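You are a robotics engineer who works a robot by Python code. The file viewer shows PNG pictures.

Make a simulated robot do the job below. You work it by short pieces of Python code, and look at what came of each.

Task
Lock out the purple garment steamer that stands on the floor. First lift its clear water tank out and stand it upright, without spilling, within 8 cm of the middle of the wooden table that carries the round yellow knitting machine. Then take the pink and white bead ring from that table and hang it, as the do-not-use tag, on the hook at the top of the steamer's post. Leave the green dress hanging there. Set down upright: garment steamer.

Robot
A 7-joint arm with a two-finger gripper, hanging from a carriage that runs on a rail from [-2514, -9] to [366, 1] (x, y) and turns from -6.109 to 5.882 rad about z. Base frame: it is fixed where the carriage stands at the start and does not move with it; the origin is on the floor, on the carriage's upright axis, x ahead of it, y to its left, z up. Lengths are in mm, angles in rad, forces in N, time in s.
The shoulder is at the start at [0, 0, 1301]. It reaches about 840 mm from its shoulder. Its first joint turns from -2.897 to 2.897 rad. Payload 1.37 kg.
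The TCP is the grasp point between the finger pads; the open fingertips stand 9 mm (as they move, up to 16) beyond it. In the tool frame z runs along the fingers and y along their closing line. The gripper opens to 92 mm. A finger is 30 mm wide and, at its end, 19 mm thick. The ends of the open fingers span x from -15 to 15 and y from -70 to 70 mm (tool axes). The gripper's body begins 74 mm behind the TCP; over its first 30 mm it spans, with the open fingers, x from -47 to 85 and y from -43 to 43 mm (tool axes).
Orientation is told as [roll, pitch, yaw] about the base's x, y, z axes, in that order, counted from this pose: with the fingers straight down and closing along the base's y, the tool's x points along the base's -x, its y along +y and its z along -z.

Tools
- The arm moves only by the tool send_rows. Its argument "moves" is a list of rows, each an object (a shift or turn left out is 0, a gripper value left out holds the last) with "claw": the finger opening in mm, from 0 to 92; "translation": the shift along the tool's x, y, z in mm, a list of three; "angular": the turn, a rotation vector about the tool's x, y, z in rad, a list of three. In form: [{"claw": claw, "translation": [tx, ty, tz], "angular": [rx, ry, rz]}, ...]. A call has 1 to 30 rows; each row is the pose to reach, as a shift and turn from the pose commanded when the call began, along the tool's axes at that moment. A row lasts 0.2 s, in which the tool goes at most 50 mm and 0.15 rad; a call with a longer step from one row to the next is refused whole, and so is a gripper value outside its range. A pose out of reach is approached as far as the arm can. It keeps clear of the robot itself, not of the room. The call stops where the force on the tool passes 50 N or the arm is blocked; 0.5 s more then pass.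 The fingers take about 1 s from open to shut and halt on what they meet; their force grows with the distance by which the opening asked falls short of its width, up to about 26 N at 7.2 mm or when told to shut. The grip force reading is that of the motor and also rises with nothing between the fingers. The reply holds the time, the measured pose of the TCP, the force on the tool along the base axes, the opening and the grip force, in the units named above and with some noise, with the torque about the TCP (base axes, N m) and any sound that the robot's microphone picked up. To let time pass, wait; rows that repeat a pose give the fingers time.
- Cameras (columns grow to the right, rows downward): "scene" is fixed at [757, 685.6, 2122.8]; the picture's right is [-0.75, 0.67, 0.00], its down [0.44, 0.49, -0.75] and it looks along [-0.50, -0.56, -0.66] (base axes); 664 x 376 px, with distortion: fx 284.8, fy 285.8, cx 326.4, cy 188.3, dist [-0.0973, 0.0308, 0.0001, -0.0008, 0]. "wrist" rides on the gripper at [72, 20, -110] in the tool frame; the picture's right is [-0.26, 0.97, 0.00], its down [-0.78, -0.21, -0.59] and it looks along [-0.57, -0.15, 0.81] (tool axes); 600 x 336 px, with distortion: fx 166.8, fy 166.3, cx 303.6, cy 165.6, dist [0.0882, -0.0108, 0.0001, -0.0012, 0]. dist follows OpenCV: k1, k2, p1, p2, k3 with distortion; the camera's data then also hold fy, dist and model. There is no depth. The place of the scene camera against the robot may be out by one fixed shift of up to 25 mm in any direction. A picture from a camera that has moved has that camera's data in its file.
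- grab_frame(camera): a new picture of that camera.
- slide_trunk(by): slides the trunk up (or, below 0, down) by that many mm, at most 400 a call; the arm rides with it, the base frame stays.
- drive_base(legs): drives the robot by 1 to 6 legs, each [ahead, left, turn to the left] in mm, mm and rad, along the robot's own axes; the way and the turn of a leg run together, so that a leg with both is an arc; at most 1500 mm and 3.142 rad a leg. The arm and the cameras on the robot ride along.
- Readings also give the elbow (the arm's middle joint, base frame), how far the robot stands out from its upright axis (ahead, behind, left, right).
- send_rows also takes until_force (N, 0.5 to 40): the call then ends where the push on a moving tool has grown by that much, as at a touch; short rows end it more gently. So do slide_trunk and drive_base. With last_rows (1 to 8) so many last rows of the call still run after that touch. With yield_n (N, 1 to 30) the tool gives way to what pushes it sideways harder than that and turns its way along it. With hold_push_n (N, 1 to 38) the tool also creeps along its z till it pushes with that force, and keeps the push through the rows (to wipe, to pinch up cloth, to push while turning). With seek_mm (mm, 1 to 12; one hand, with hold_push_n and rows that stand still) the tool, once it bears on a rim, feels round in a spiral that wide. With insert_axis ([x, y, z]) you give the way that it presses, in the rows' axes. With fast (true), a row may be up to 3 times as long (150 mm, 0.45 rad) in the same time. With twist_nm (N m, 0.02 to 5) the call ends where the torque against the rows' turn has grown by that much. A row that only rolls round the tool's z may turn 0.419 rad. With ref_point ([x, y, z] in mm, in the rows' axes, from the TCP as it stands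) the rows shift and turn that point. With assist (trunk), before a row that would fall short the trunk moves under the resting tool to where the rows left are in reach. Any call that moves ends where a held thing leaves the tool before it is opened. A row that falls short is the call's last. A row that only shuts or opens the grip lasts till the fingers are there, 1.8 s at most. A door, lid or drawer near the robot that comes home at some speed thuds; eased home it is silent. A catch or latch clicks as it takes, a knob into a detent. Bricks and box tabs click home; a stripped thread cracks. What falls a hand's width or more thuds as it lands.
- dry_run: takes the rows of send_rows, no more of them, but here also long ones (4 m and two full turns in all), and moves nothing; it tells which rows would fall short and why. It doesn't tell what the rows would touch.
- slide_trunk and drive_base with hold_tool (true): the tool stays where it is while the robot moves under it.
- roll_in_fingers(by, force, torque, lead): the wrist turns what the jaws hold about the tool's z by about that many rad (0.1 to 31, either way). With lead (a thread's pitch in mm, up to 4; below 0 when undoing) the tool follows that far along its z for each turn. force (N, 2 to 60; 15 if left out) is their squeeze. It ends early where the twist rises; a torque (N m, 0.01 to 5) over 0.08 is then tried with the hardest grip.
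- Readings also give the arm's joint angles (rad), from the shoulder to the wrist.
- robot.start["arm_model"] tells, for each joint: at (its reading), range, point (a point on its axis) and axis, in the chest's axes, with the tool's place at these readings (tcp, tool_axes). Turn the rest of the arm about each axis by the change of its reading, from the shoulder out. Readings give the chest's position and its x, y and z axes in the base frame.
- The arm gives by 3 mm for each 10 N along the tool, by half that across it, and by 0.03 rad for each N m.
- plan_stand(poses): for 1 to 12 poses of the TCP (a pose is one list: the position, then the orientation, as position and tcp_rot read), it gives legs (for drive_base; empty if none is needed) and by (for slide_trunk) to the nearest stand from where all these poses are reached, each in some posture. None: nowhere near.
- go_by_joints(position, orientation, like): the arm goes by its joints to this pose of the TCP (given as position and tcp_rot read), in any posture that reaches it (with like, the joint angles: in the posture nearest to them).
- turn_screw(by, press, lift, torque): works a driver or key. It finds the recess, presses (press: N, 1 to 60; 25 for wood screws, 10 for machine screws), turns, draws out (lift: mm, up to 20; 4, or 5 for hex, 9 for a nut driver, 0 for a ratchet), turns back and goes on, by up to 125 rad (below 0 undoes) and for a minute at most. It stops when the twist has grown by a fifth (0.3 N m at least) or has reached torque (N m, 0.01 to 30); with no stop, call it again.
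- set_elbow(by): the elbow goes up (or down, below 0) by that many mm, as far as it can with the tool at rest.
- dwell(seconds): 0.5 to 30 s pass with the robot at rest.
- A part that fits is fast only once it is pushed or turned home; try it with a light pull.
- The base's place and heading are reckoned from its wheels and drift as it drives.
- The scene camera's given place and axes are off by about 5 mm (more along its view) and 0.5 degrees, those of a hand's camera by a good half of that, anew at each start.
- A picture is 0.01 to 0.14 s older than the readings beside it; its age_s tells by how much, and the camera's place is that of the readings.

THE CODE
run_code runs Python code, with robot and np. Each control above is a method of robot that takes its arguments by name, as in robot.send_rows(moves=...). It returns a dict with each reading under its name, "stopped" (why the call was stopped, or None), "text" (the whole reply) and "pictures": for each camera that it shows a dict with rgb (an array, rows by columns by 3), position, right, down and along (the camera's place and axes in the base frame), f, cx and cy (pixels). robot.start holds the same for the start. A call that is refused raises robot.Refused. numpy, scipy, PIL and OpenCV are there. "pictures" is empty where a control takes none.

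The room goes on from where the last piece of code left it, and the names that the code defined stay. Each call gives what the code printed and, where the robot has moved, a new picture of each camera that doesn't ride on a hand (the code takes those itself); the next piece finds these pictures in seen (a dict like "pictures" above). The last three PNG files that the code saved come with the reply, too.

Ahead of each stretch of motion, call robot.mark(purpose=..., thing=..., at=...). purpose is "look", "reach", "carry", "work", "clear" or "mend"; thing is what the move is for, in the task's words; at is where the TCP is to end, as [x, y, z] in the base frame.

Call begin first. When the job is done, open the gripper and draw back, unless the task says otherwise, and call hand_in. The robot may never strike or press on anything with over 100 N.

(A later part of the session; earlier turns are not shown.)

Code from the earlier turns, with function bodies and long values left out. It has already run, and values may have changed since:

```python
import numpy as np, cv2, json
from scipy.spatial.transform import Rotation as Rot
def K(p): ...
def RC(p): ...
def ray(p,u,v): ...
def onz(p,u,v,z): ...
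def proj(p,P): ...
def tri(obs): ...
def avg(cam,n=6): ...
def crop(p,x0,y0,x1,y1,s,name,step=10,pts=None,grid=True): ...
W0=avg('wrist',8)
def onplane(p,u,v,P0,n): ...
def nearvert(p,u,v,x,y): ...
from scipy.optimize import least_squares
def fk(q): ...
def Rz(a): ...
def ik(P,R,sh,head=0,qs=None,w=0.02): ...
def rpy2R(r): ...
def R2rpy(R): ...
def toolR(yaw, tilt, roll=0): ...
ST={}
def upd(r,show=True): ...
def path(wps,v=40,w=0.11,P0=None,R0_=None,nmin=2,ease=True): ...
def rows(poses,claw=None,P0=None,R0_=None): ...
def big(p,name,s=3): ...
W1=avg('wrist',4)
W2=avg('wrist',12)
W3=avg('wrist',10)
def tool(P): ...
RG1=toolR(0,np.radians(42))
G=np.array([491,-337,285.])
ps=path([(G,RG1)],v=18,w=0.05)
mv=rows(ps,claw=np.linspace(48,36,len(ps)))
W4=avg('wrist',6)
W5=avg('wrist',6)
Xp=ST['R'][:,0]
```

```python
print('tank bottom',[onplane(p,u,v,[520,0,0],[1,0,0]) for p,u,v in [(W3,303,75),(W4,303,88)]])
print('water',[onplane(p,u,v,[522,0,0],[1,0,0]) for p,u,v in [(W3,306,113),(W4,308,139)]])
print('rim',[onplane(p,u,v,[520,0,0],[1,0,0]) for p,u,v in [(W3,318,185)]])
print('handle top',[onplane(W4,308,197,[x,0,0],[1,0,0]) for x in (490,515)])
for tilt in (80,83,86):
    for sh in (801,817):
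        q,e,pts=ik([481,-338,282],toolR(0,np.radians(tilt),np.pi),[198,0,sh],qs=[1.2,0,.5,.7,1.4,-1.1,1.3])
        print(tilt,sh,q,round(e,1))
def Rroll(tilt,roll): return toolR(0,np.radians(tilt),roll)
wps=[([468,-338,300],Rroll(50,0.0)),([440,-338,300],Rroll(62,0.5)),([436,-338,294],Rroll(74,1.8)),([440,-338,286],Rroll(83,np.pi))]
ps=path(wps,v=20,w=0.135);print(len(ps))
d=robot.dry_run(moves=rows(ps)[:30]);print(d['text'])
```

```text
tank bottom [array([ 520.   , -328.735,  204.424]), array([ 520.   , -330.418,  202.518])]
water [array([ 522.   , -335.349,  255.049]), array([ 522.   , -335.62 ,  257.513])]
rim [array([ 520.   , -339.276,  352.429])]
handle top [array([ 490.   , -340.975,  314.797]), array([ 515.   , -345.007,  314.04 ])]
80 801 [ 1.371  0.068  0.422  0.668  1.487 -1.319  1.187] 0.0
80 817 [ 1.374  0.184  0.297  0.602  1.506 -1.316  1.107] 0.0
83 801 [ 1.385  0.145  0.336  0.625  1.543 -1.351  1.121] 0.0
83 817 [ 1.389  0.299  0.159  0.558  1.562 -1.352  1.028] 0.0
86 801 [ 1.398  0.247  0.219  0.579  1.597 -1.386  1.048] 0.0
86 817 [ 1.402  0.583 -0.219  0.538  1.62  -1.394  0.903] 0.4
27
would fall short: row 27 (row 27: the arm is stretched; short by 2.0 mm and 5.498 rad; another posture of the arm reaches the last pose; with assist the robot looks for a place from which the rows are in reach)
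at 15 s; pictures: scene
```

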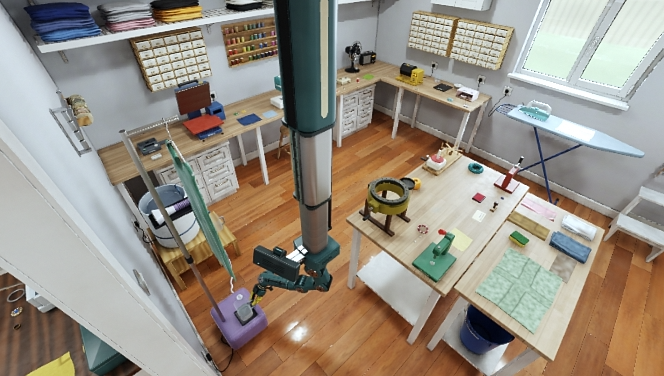

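```python
def rows(poses,claw=None,P0=None,R0_=None):
    P0=ST['P'] if P0 is None else P0;R0_=ST['R'] if R0_ is None else R0_
    out=[];prev=np.zeros(3)
    for i,(P,R) in enumerate(poses):
        rv=Rot.from_matrix(R0_.T@R).as_rotvec();n=np.linalg.norm(rv)
        if n>2:
            alt=rv*(1-2*np.pi/n)
            if np.linalg.norm(alt-prev)<np.linalg.norm(rv-prev): rv=alt
        prev=rv
        m={'translation':[float(x) for x in R0_.T@(P-P0)],'angular':[float(x) for x in rv]}
        if claw is not None: m['claw']=float(claw[i] if hasattr(claw,'__len__') else claw)
        out.append(m)
    return out
def steps(ps):
    a=[(ST['P'],ST['R'])]+ps
    return len(ps),max(np.linalg.norm(a[i+1][0]-a[i][0]) for i in range(len(ps))),max(Rot.from_matrix(a[i][1].T@a[i+1][1]).magnitude() for i in range(len(ps)))
wps=[([466,-338,300],Rroll(50,0.0)),([442,-338,299],Rroll(62,0.5)),([438,-338,292],Rroll(74,1.8)),([446,-338,286],Rroll(83,np.pi))]
ps=path(wps,v=20,w=0.135);print(steps(ps))
mv=[{'claw':34}]+rows(ps,claw=36)
d=robot.dry_run(moves=mv);print(d['text'])
if 'every row' in d['text']:
    robot.mark(purpose='mend',thing='clear water tank',at=[480,-338,282])
    upd(robot.send_rows(moves=mv))
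    W6=avg('wrist',6);big(W6,'a.png');print(W6['position'])
```

```text
(27, np.float64(16.193678981888816), 0.13381468972308652)
every row is in reach
time_s: 21.5
position: [447.1, -338.4, 283.3]
tcp_rot: [0.007, 1.447, 3.142]
contact_force: [0.5, 0.0, 0.2]
wrist_torque: [0.0, 0.02, 0.02]
opening: 37.2
gripper_force: 2.5
joint angles: [1.484, 0.284, 0.36, 0.272, 1.531, -1.419, 0.923]
elbow: [211.8, -163.6, 563.7]
joints allow a turn about the tool's z of: [2.269, -4.014]
trunk travel left (down, up): [-19.0, 641.0]
robot x, y, heading: [198.4, 2.3, -0.001]
stands out: [305.0, 94.0, 128.0, 418.0]
chest position: [197.9, 0.0, 816.0]
chest axes: [[1.0, 0.0017, 0.0], [-0.0017, 1.0, 0.0], [0.0, 0.0, 1.0]]
[ 345.2 -358.   365.5]
at 22 s; pictures: scene, a.png
```

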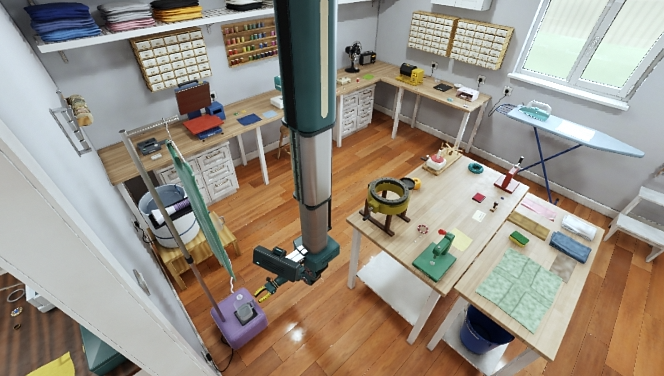

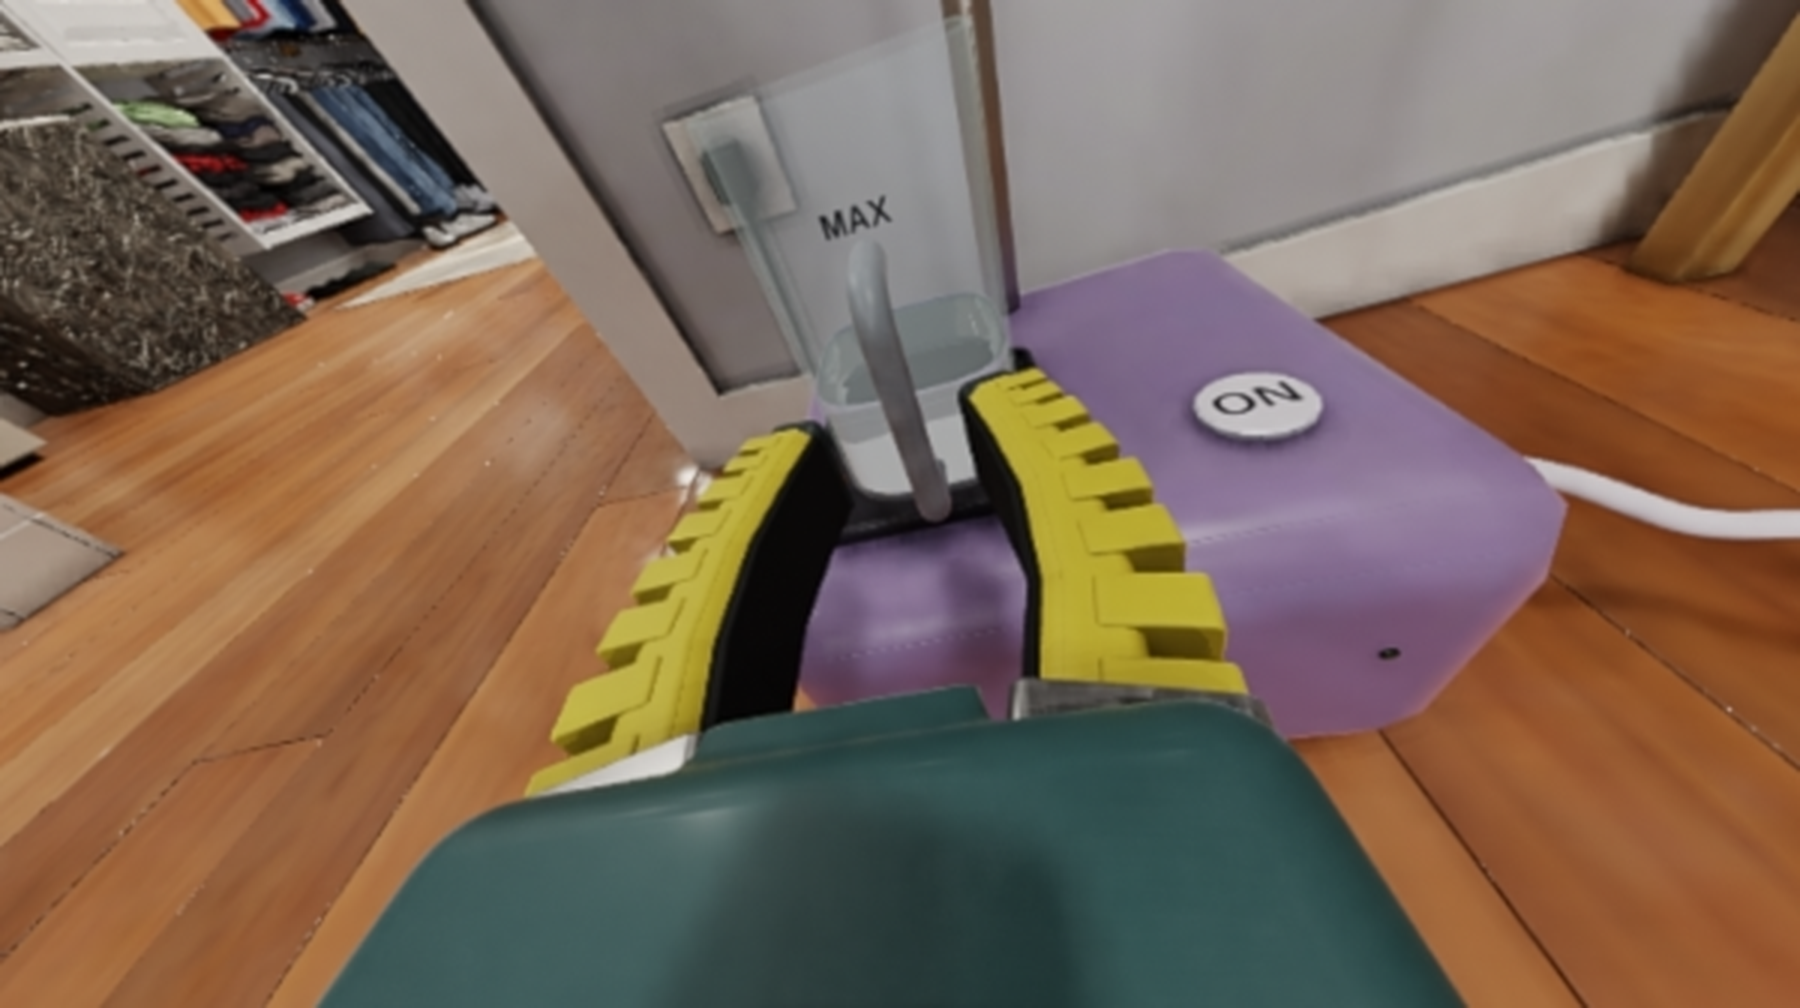

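```python
W6=avg('wrist',10)
crop(W6,255,55,345,185,8,'a.png')
crop(W6,385,110,480,230,8,'b.png')
crop(W4,260,70,345,220,7,'c.png')
```

```text
at 22 s; pictures: a.png, b.png, c.png
```

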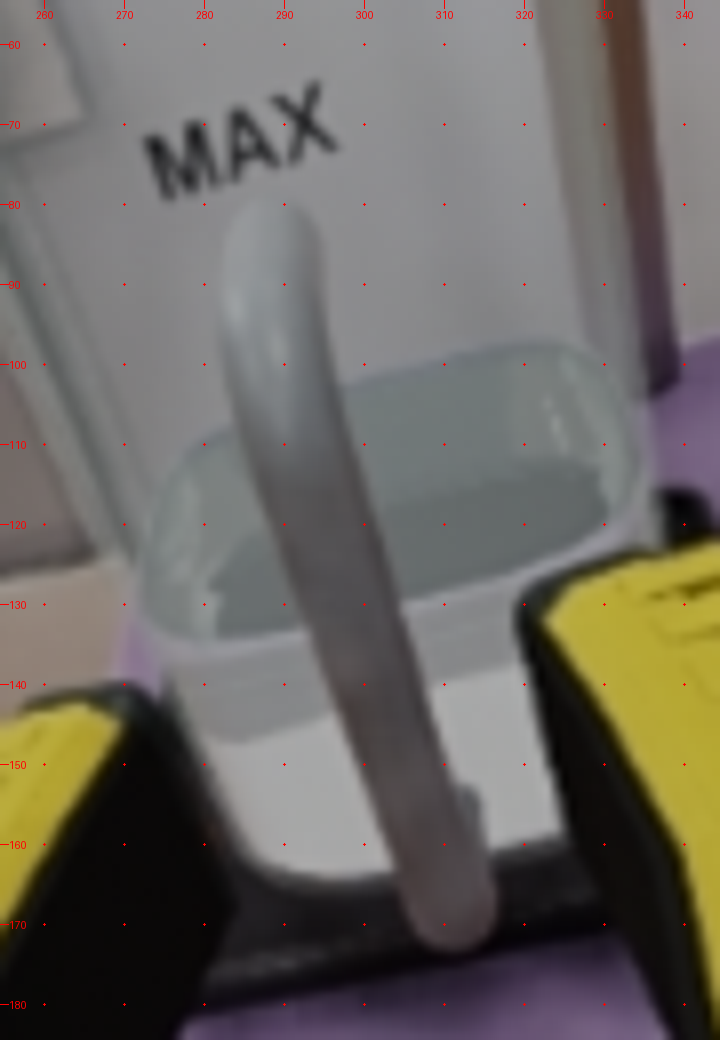

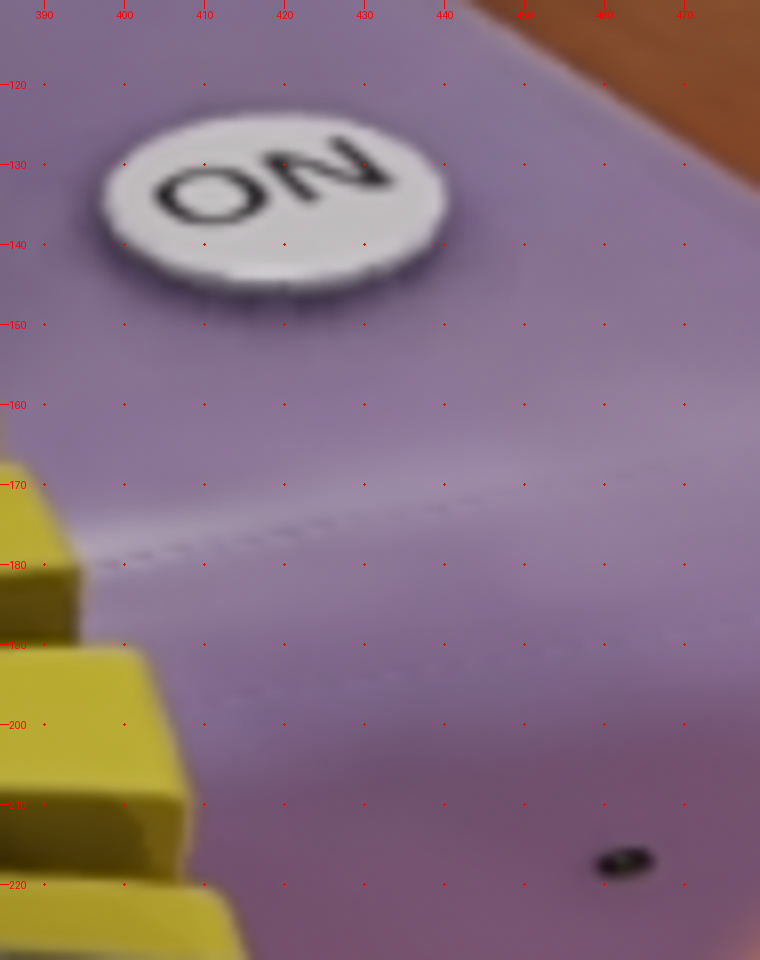

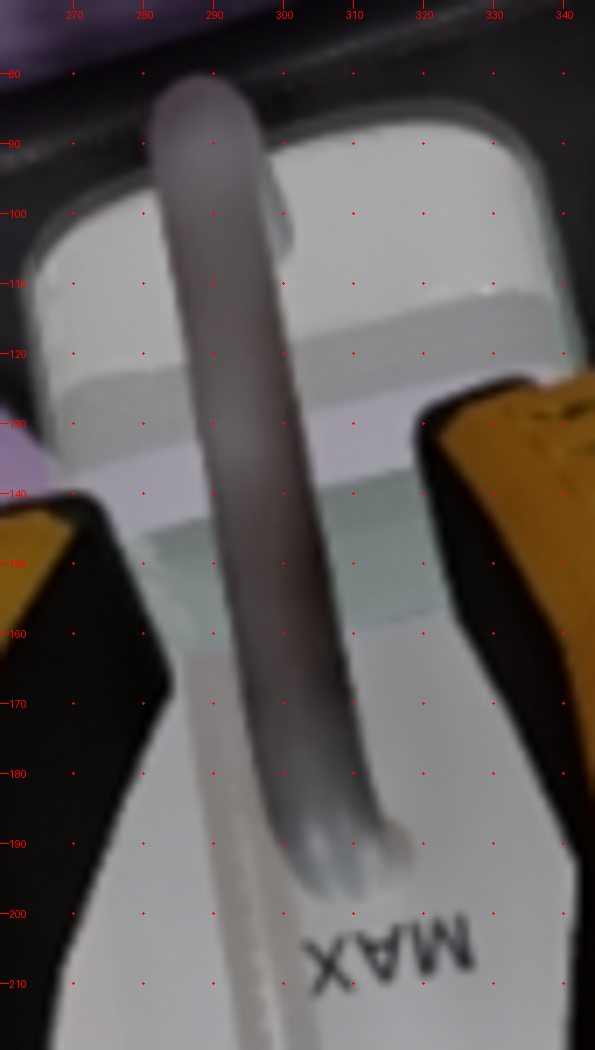

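```python
def cal(p,c):
    q=dict(p);R=RC(p);R2=Rot.from_rotvec(c[:3]).as_matrix()@R
    q['right'],q['down'],q['along']=R2;q['position']=np.array(p['position'])+R.T@c[3:6];return q
OBS={'knob':[(W0,300.8,146.2),(W1,290.6,116),(W2,280.8,169.7),(W3,208.3,107.3),(W4,182.7,125),(W6,418.8,133.8)],
'led':[(W2,269.3,137.8),(W3,120.2,10.8),(W4,61.5,2.3),(W6,462.5,217.3)],
'X':[(W3,306.7,163.7),(W4,306.5,207.5),(W6,292.7,69.8)],
'max':[(W1,316.4,113.3),(W2,328.4,182.7),(W3,312.3,162.5),(W4,315.3,206),(W6,284.8,72.3)]}
bar=[(W4,284,110,-1),(W4,299.2,110,1),(W4,290,140,-1),(W4,304.7,140,1),(W4,294.5,170,-1),(W4,310,170,1),(W6,289,120,-1),(W6,301.8,120,1),(W6,296,140,-1),(W6,307.5,140,1),(W6,302.7,160,-1),(W3,291.5,100,-1),(W3,301,100,1),(W3,297,130,-1),(W3,307.3,130,1)]
P6,R6=ST['P'].copy(),ST['R'].copy()
names=list(OBS);X0=np.concatenate([tri(OBS[n])[0] for n in names])
def res(x):
    c=x[:6];out=[c[:3]/0.006,c[3:]/3.]
    for i,n in enumerate(names):
        for p,u,v in OBS[n]:
            out.append((proj(cal(p,c),x[6+3*i:9+3*i])[0]-[u,v])/0.7)
    bx,by,br,a,zt=x[-5:]
    for p,u,v,s in bar:
        o,d=ray(cal(p,c),u,v);n=np.array([-d[1],d[0]]);n/=np.linalg.norm(n)
        out.append([(abs(n@(np.array([bx,by])-o[:2]))-br)/0.7])
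    for (tx,ty,u,v) in [(15,-1,272.5,141.5),(15,1,319,129.5),(-15,-1,284,167),(-15,1,324.5,158)]:
        out.append((proj(cal(W6,c),P6+R6@[tx,ty*a,zt])[0]-[u,v])/1.5)
    return np.concatenate(out)
r=least_squares(res,np.r_[np.zeros(6),X0,487,-339,5.5,20,15],x_scale=np.r_[[.01]*3,[1]*(3+len(X0)+5)])
CAL=r.x[:6];print(CAL,r.x[6:-5].reshape(-1,3),r.x[-5:],np.sqrt(np.mean(r.fun**2)))
print(r.fun.round(1))
bx=r.x[-5]
for p,u,v in [(W6,289,105),(W6,293,115),(W6,311,173),(W4,303.5,178),(W4,308,198)]: print(onplane(cal(p,CAL),u,v,[bx,0,0],[1,0,0]))
```

```text
[-0.002  0.002  0.     2.574  1.245  1.764] [[ 533.098 -479.552  203.013]
 [ 451.844 -496.773  131.295]
 [ 517.595 -345.903  323.823]
 [ 518.294 -338.211  323.817]] [ 485.366 -338.433    5.556   18.445    7.472] 0.6466213992457895
[-0.4  0.3  0.1  0.9  0.4  0.6 -0.2  0.  -0.2 -0.1 -0.9 -1.3 -0.9 -0.8
  1.3  1.7  0.3  0.9 -0.4 -0.7  0.6 -0.5 -0.2  0.2  0.3 -0.3 -0.4 -0.2
  0.6  0.3  0.3  0.1  0.   1.2 -0.5 -0.8  0.1 -0.3  0.2  0.2  0.1 -0.1
  0.6  0.4 -0.3  0.2  0.4 -0.2 -0.5  0.3 -0.2 -0.2  0.6 -0.9 -0.2  0.1
 -0.1 -1.  -1.6 -1.2 -1.3 -0.2  1.1  0.2  1.1]
[ 485.366 -337.489  307.59 ]
[ 485.366 -338.024  298.222]
[ 485.366 -336.397  222.231]
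[ 485.366 -338.771  302.033]
[ 485.366 -338.12   316.629]
at 22 s; pictures: none, as the robot has not moved
```

```python
G=np.array([481,-338.4,281.]);RG1=Rroll(84,np.pi)
ps=path([(G,RG1)],v=12,w=0.05);mv=rows(ps,claw=np.linspace(34,28,len(ps)))
print(robot.dry_run(moves=mv)['text'])
robot.mark(purpose='reach',thing='clear water tank',at=list(G))
last=dict(mv[-1]);last['claw']=0
r=upd(robot.send_rows(moves=mv+[mv[-1],last,last]))
W7=avg('wrist',6);big(W7,'a.png')
```

```text
every row is in reach
time_s: 24.2
position: [480.5, -338.1, 282.7]
tcp_rot: [0.053, 1.465, -3.092]
contact_force: [-1.7, -0.2, 0.7]
mean force: [-0.77, -0.02, 0.62]
wrist_torque: [0.03, -0.02, 0.03]
opening: 0.0
gripper_force: 25.7
joint angles: [1.396, 0.393, 0.176, 0.335, 1.597, -1.367, 0.906]
elbow: [226.9, -171.1, 557.2]
joints allow a turn about the tool's z of: [2.094, -4.014]
trunk travel left (down, up): [-19.0, 641.0]
robot x, y, heading: [198.4, 2.3, -0.001]
stands out: [305.0, 94.0, 128.0, 421.0]
chest position: [197.6, 0.0, 816.0]
chest axes: [[1.0, 0.0017, -0.0003], [-0.0017, 1.0, 0.0], [0.0003, 0.0, 1.0]]
at 24 s; pictures: scene, a.png
```

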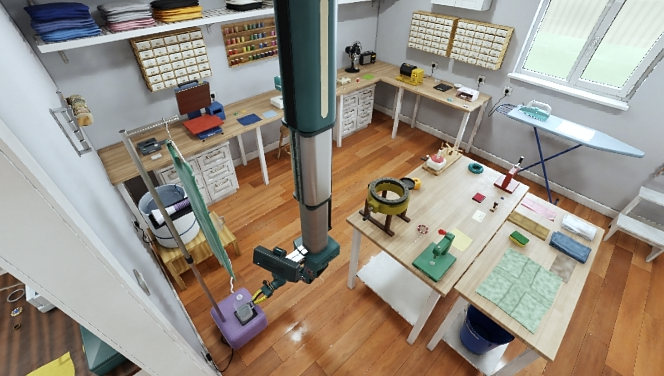

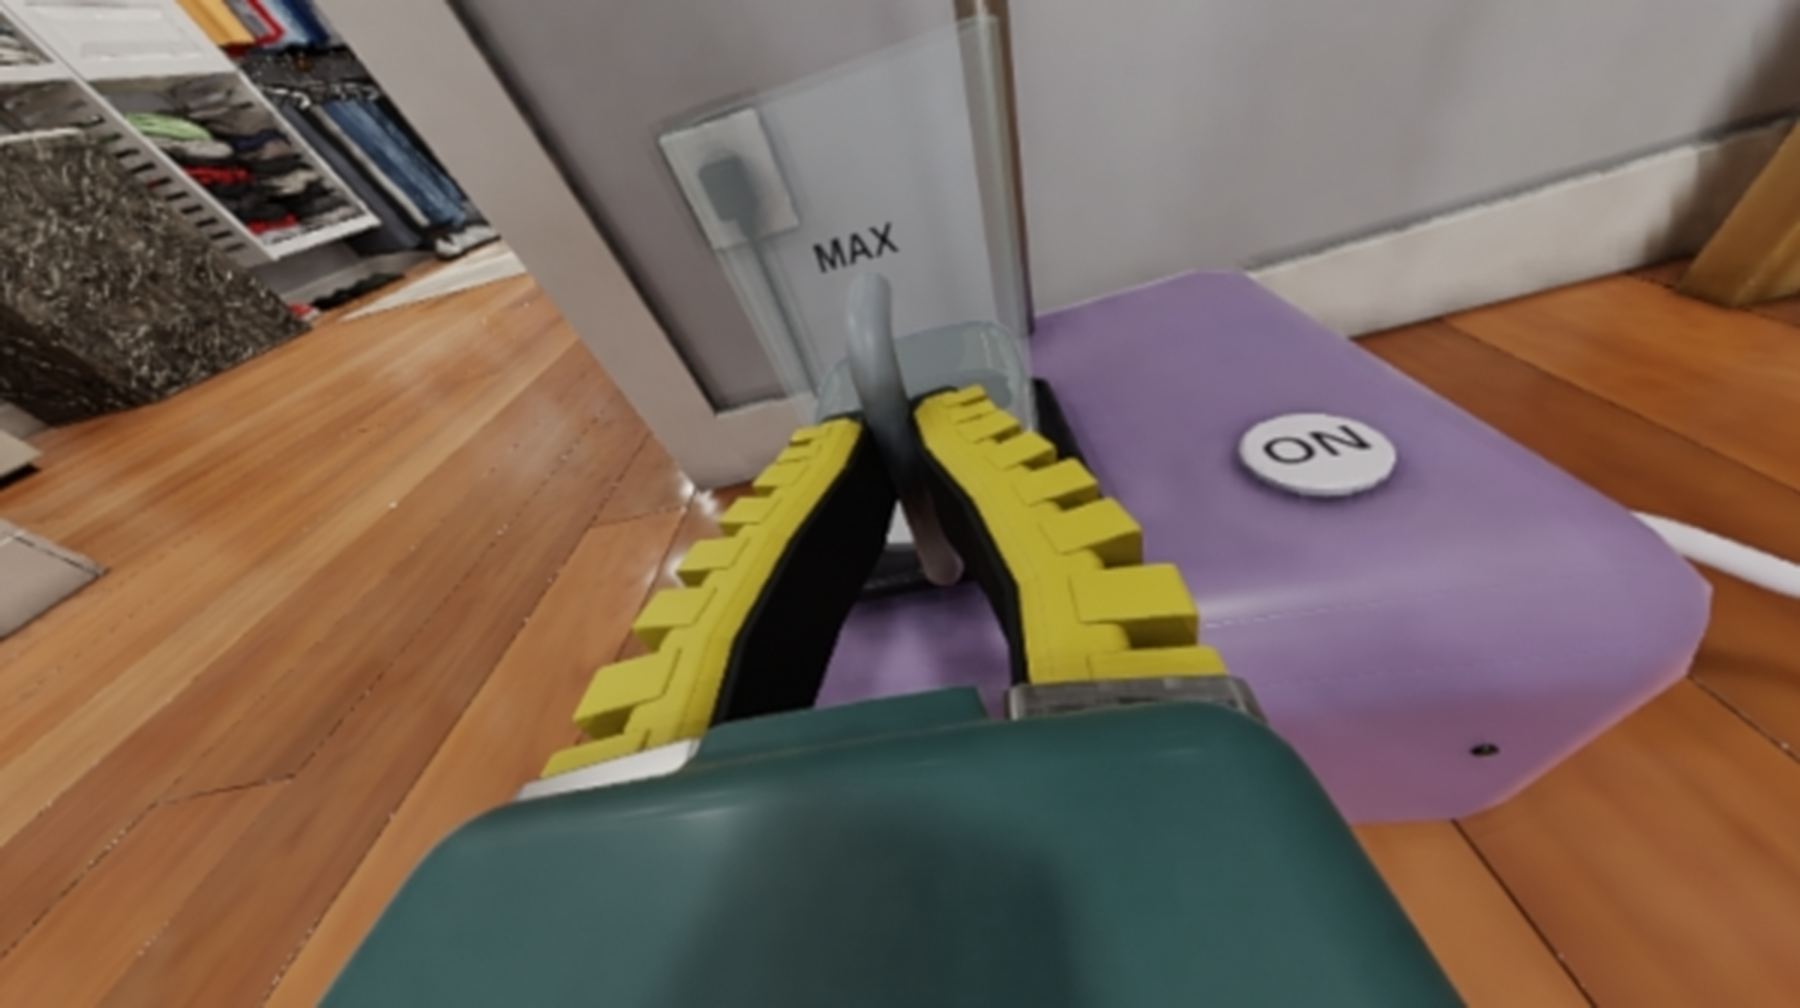

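```python
W7=avg('wrist',12)
q=dict(W7);q['rgb']=(255*(W7['rgb']/255.)**0.55).astype(np.uint8)
crop(q,250,85,345,215,9,'a.png')
q=dict(W5);q['rgb']=(255*(W5['rgb']/255.)**0.55).astype(np.uint8)
crop(q,250,85,345,215,9,'b.png')
print(tool([485.4,-338.4,298]),tool([485.4,-338.4,268]))
```

```text
[15.73  0.37  3.26] [-14.103   0.203   6.424]
at 24 s; pictures: a.png, b.png
```

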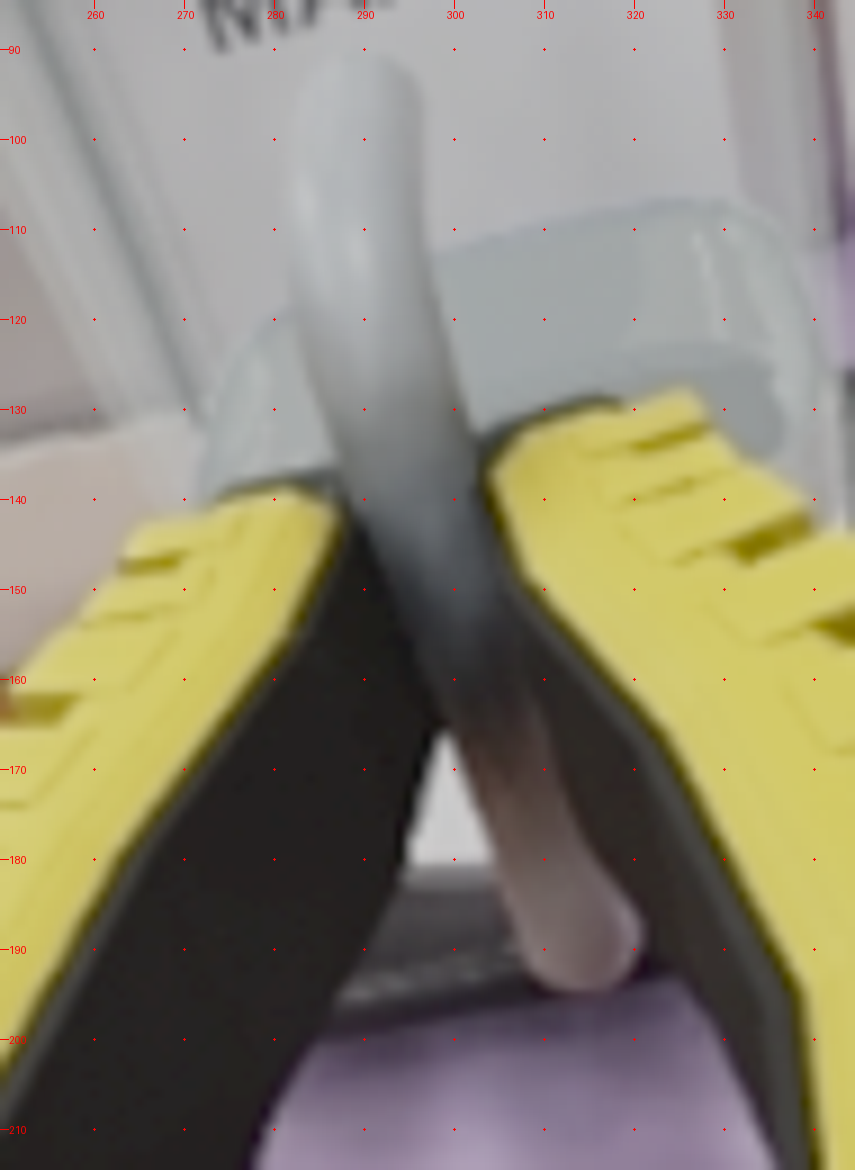

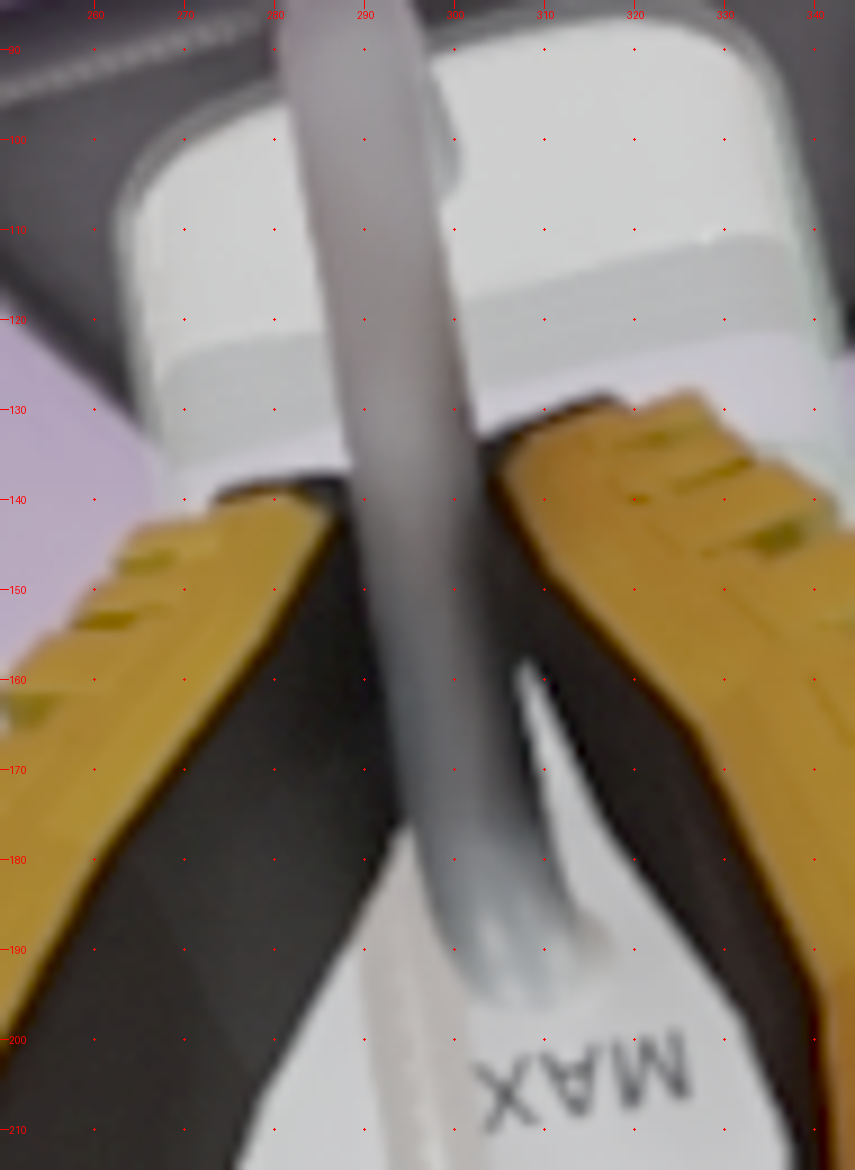

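```python
PG,RGm=ST['P'].copy(),ST['R'].copy()
tgt=PG+[0,0,45]
ps=path([(tgt,RGm)],v=8);mv=rows(ps)
robot.mark(purpose='carry',thing='clear water tank',at=list(tgt))
r=upd(robot.send_rows(moves=mv))
W8=avg('wrist',6);big(W8,'a.png')
```

```text
time_s: 26.3
position: [480.4, -337.5, 325.1]
tcp_rot: [0.052, 1.464, -3.093]
contact_force: [0.4, -0.4, 0.5]
wrist_torque: [0.03, 0.05, -0.01]
opening: 37.2
gripper_force: 2.7
joint angles: [1.391, -0.002, 0.648, 0.485, 1.552, -1.36, 1.136]
elbow: [218.8, -117.8, 561.2]
joints allow a turn about the tool's z of: [1.92, -4.189]
trunk travel left (down, up): [-15.0, 645.0]
robot x, y, heading: [198.4, 2.3, -0.001]
stands out: [305.0, 94.0, 128.0, 407.0]
chest position: [197.2, 0.8, 818.7]
chest axes: [[1.0, 0.0017, 0.0], [-0.0017, 1.0, 0.0], [0.0, 0.0, 1.0]]
at 27 s; pictures: scene, a.png
```

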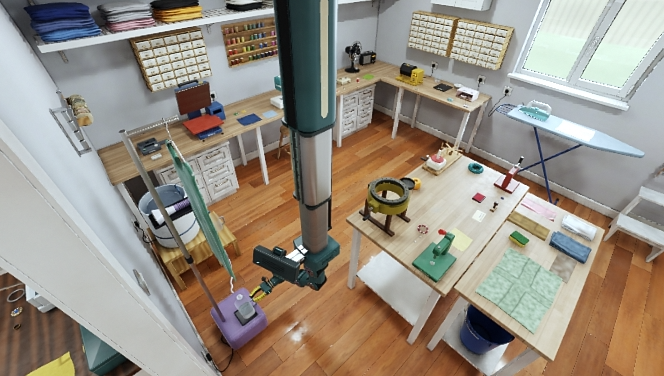

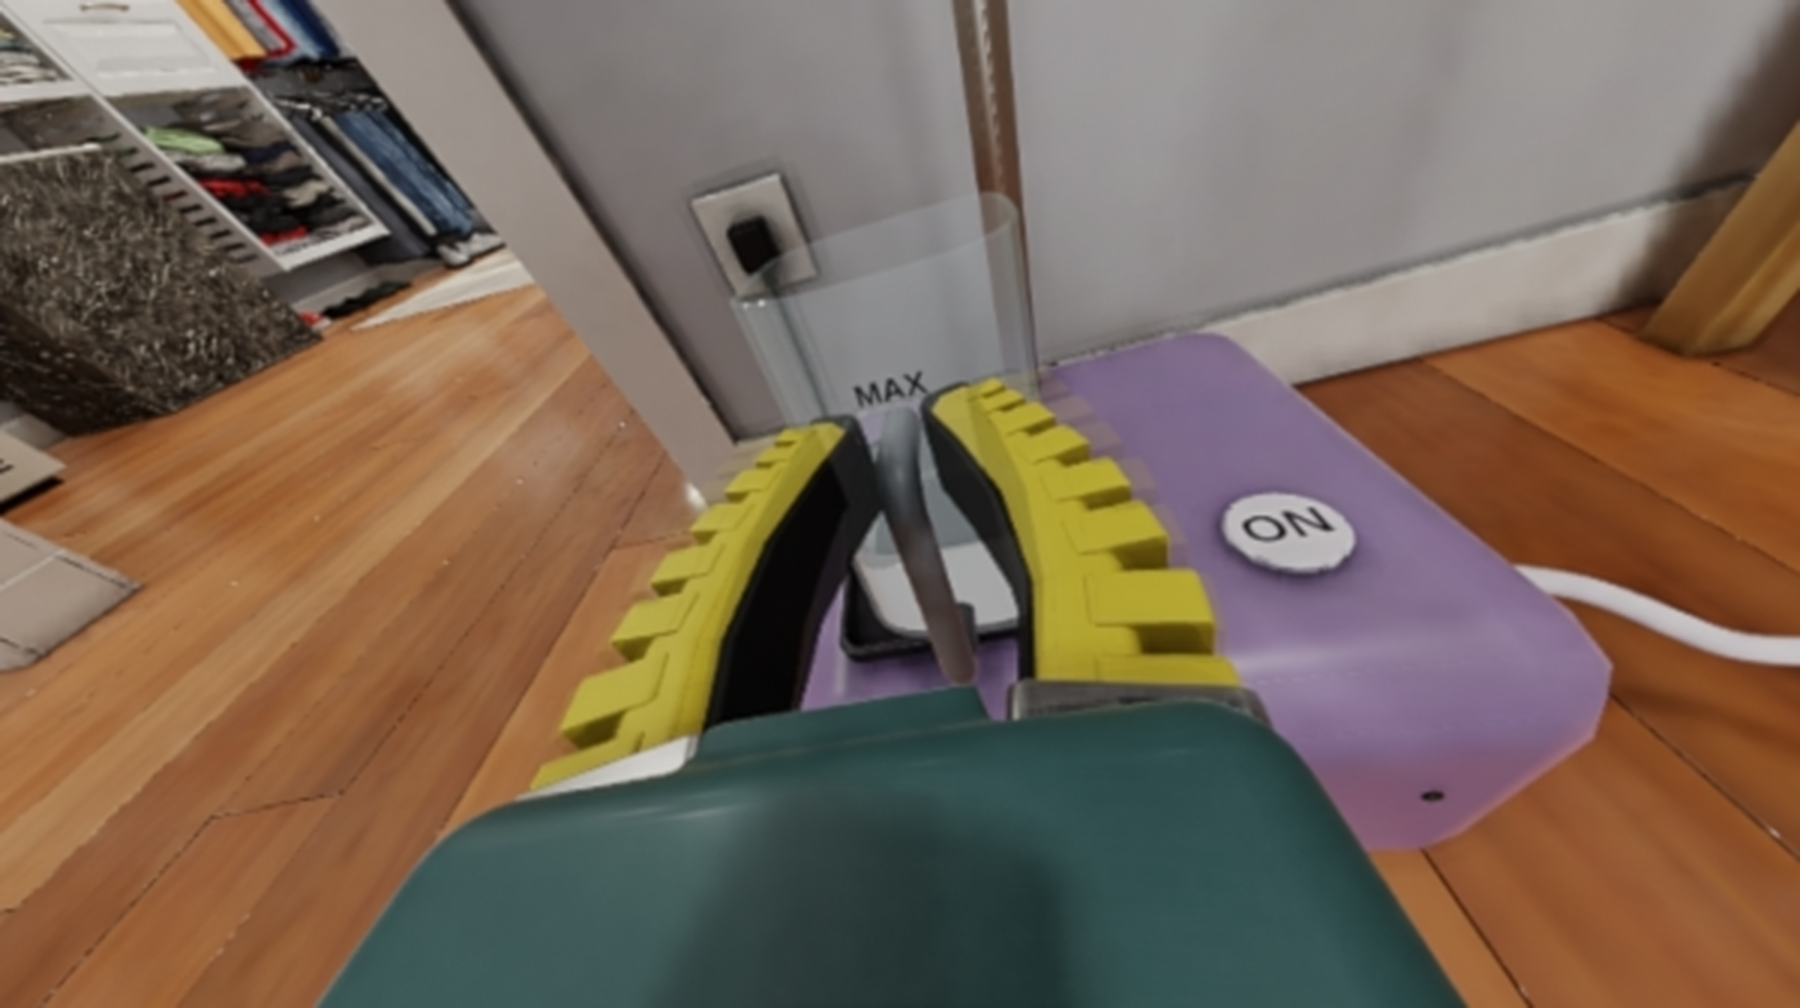

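```python
print(mv)
print({k:v for k,v in r.items() if k not in('pictures','text')})
g=robot.grab_frame(camera='wrist');print(g['text'],[k for k in g])
big(g['pictures']['wrist'],'a.png')
```

```text
[{'translation': [2.7967747125334226, 0.01573349404197561, -0.29658036768947105], 'angular': [5.421010862427522e-20, 0.0, -4.336808689942018e-19]}, {'translation': [8.390324137600269, 0.04720048212592683, -0.8897411030684131], 'angular': [5.421010862427522e-20, 0.0, -4.336808689942018e-19]}, {'translation': [15.382260918933824, 0.08653421723086586, -1.6311920222920908], 'angular': [5.421010862427522e-20, 0.0, -4.336808689942018e-19]}, {'translation': [22.37419770026738, 0.1258679523358049, -2.3726429415157684], 'angular': [5.421010862427522e-20, 0.0, -4.336808689942018e-19]}, {'translation': [29.366134481600938, 0.16520168744074393, -3.114093860739446], 'angular': [5.421010862427522e-20, 0.0, -4.336808689942018e-19]}, {'translation': [36.358071262934494, 0.20453542254568294, -3.8555447799631235], 'angular': [5.421010862427522e-20, 0.0, -4.336808689942018e-19]}, {'translation': [41.95162068800134, 0.23600241062963417, -4.448705515342065], 'angular': [5.421010862427522e-20, 0.0, -4.336808689942018e-19]}, {'translation': [44.74839540053476, 0.2517359046716098, -4.745285883031537], 'angular': [5.421010862427522e-20, 0.0, -4.336808689942018e-19]}]
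{'stopped': None, 'time_s': 26.3, 'position': [480.4, -337.5, 325.1], 'tcp_rot': [0.052, 1.464, -3.093], 'contact_force': [0.4, -0.4, 0.5], 'wrist_torque': [0.03, 0.05, -0.01], 'opening': 37.2, 'gripper_force': 2.7, 'joint angles': [1.391, -0.002, 0.648, 0.485, 1.552, -1.36, 1.136], 'elbow': [218.8, -117.8, 561.2], "joints allow a turn about the tool's z of": [1.92, -4.189], 'trunk travel left (down, up)': [-15.0, 645.0], 'robot x, y, heading': [198.4, 2.3, -0.001], 'stands out': [305.0, 94.0, 128.0, 407.0], 'chest position': [197.2, 0.8, 818.7], 'chest axes': [[1.0, 0.0017, 0.0], [-0.0017, 1.0, 0.0], [0.0, 0.0, 1.0]]}
taken ['stopped', 'text', 'taken', 'pictures']
at 27 s; pictures: a.png
```

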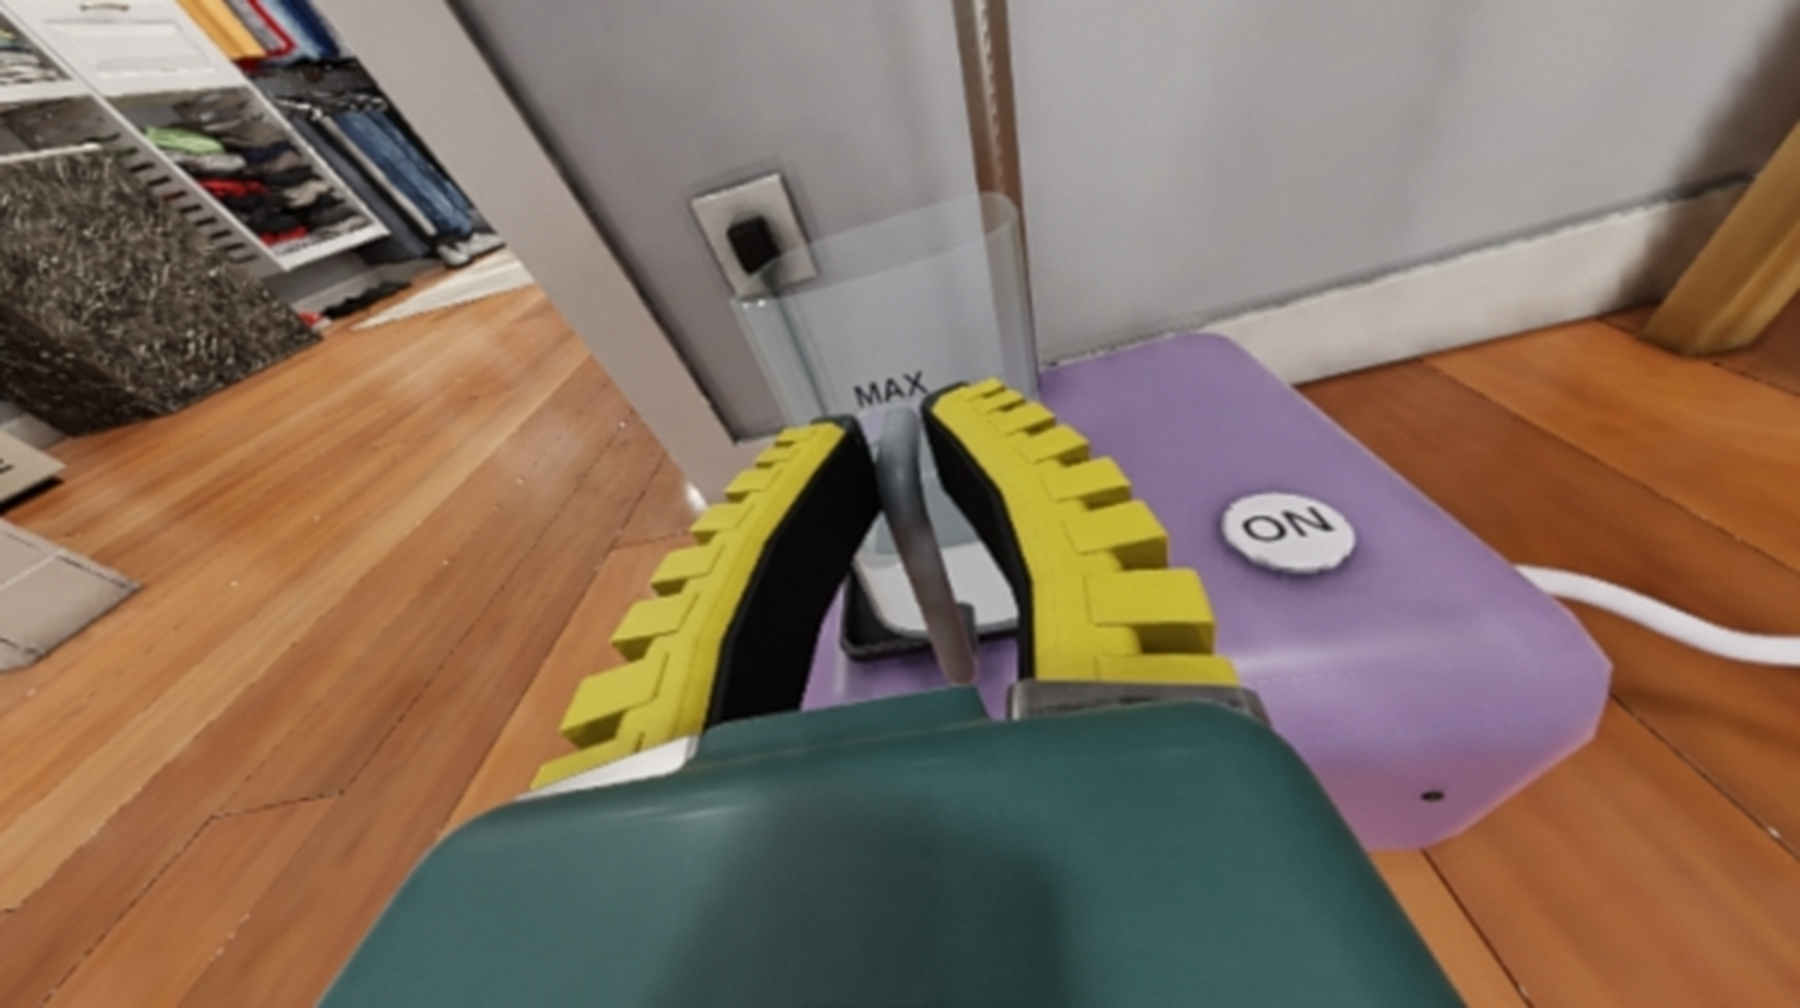

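```python
W8=avg('wrist',4);c8=cal(W8,CAL)
print('max',onplane(c8,296.5,129.3,[518.3,0,0],[1,0,0]),'bar',[onplane(c8,u,v,[485.4,0,0],[1,0,0]) for u,v in [(305.5,185),(312,205),(318.5,221)]])
b=onplane(c8,312,205,[485.4,0,0],[1,0,0])
if abs(b[1]+338.4)<3:
    ps=path([(np.array([480.5,-338.2,281.5]),RGm)],v=12);mv=[{'claw':30}]+rows(ps,claw=30)
    last=dict(mv[-1]);last['claw']=0
    robot.mark(purpose='mend',thing='clear water tank',at=[480.5,-338.2,281.5])
    r=upd(robot.send_rows(moves=mv+[mv[-1],last,last]))
    W9=avg('wrist',4);big(W9,'a.png')
```

```text
max [ 518.3   -337.479  330.07 ] bar [array([ 485.4  , -334.062,  287.273]), array([ 485.4  , -332.749,  253.285]), array([ 485.4  , -332.972,  218.557])]
at 27 s; pictures: none, as the robot has not moved
```

```python
W8=avg('wrist',10);c8=cal(W8,CAL)
print('knob',proj(c8,[533.1,-479.55,203]),'led',proj(c8,[451.84,-496.8,131.3]))
q=dict(W8);q['rgb']=(255*(W8['rgb']/255.)**0.7).astype(np.uint8)
crop(q,235,55,360,235,7,'a.png')
q=dict(W6);q['rgb']=(255*(W6['rgb']/255.)**0.7).astype(np.uint8)
crop(q,210,0,350,190,7,'b.png')
S2=avg('scene',10);crop(S2,228,290,262,330,26,'c.png',step=5)
```

```text
knob [[425.859 178.391]] led [[472.598 266.025]]
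at 27 s; pictures: a.png, b.png, c.png
```

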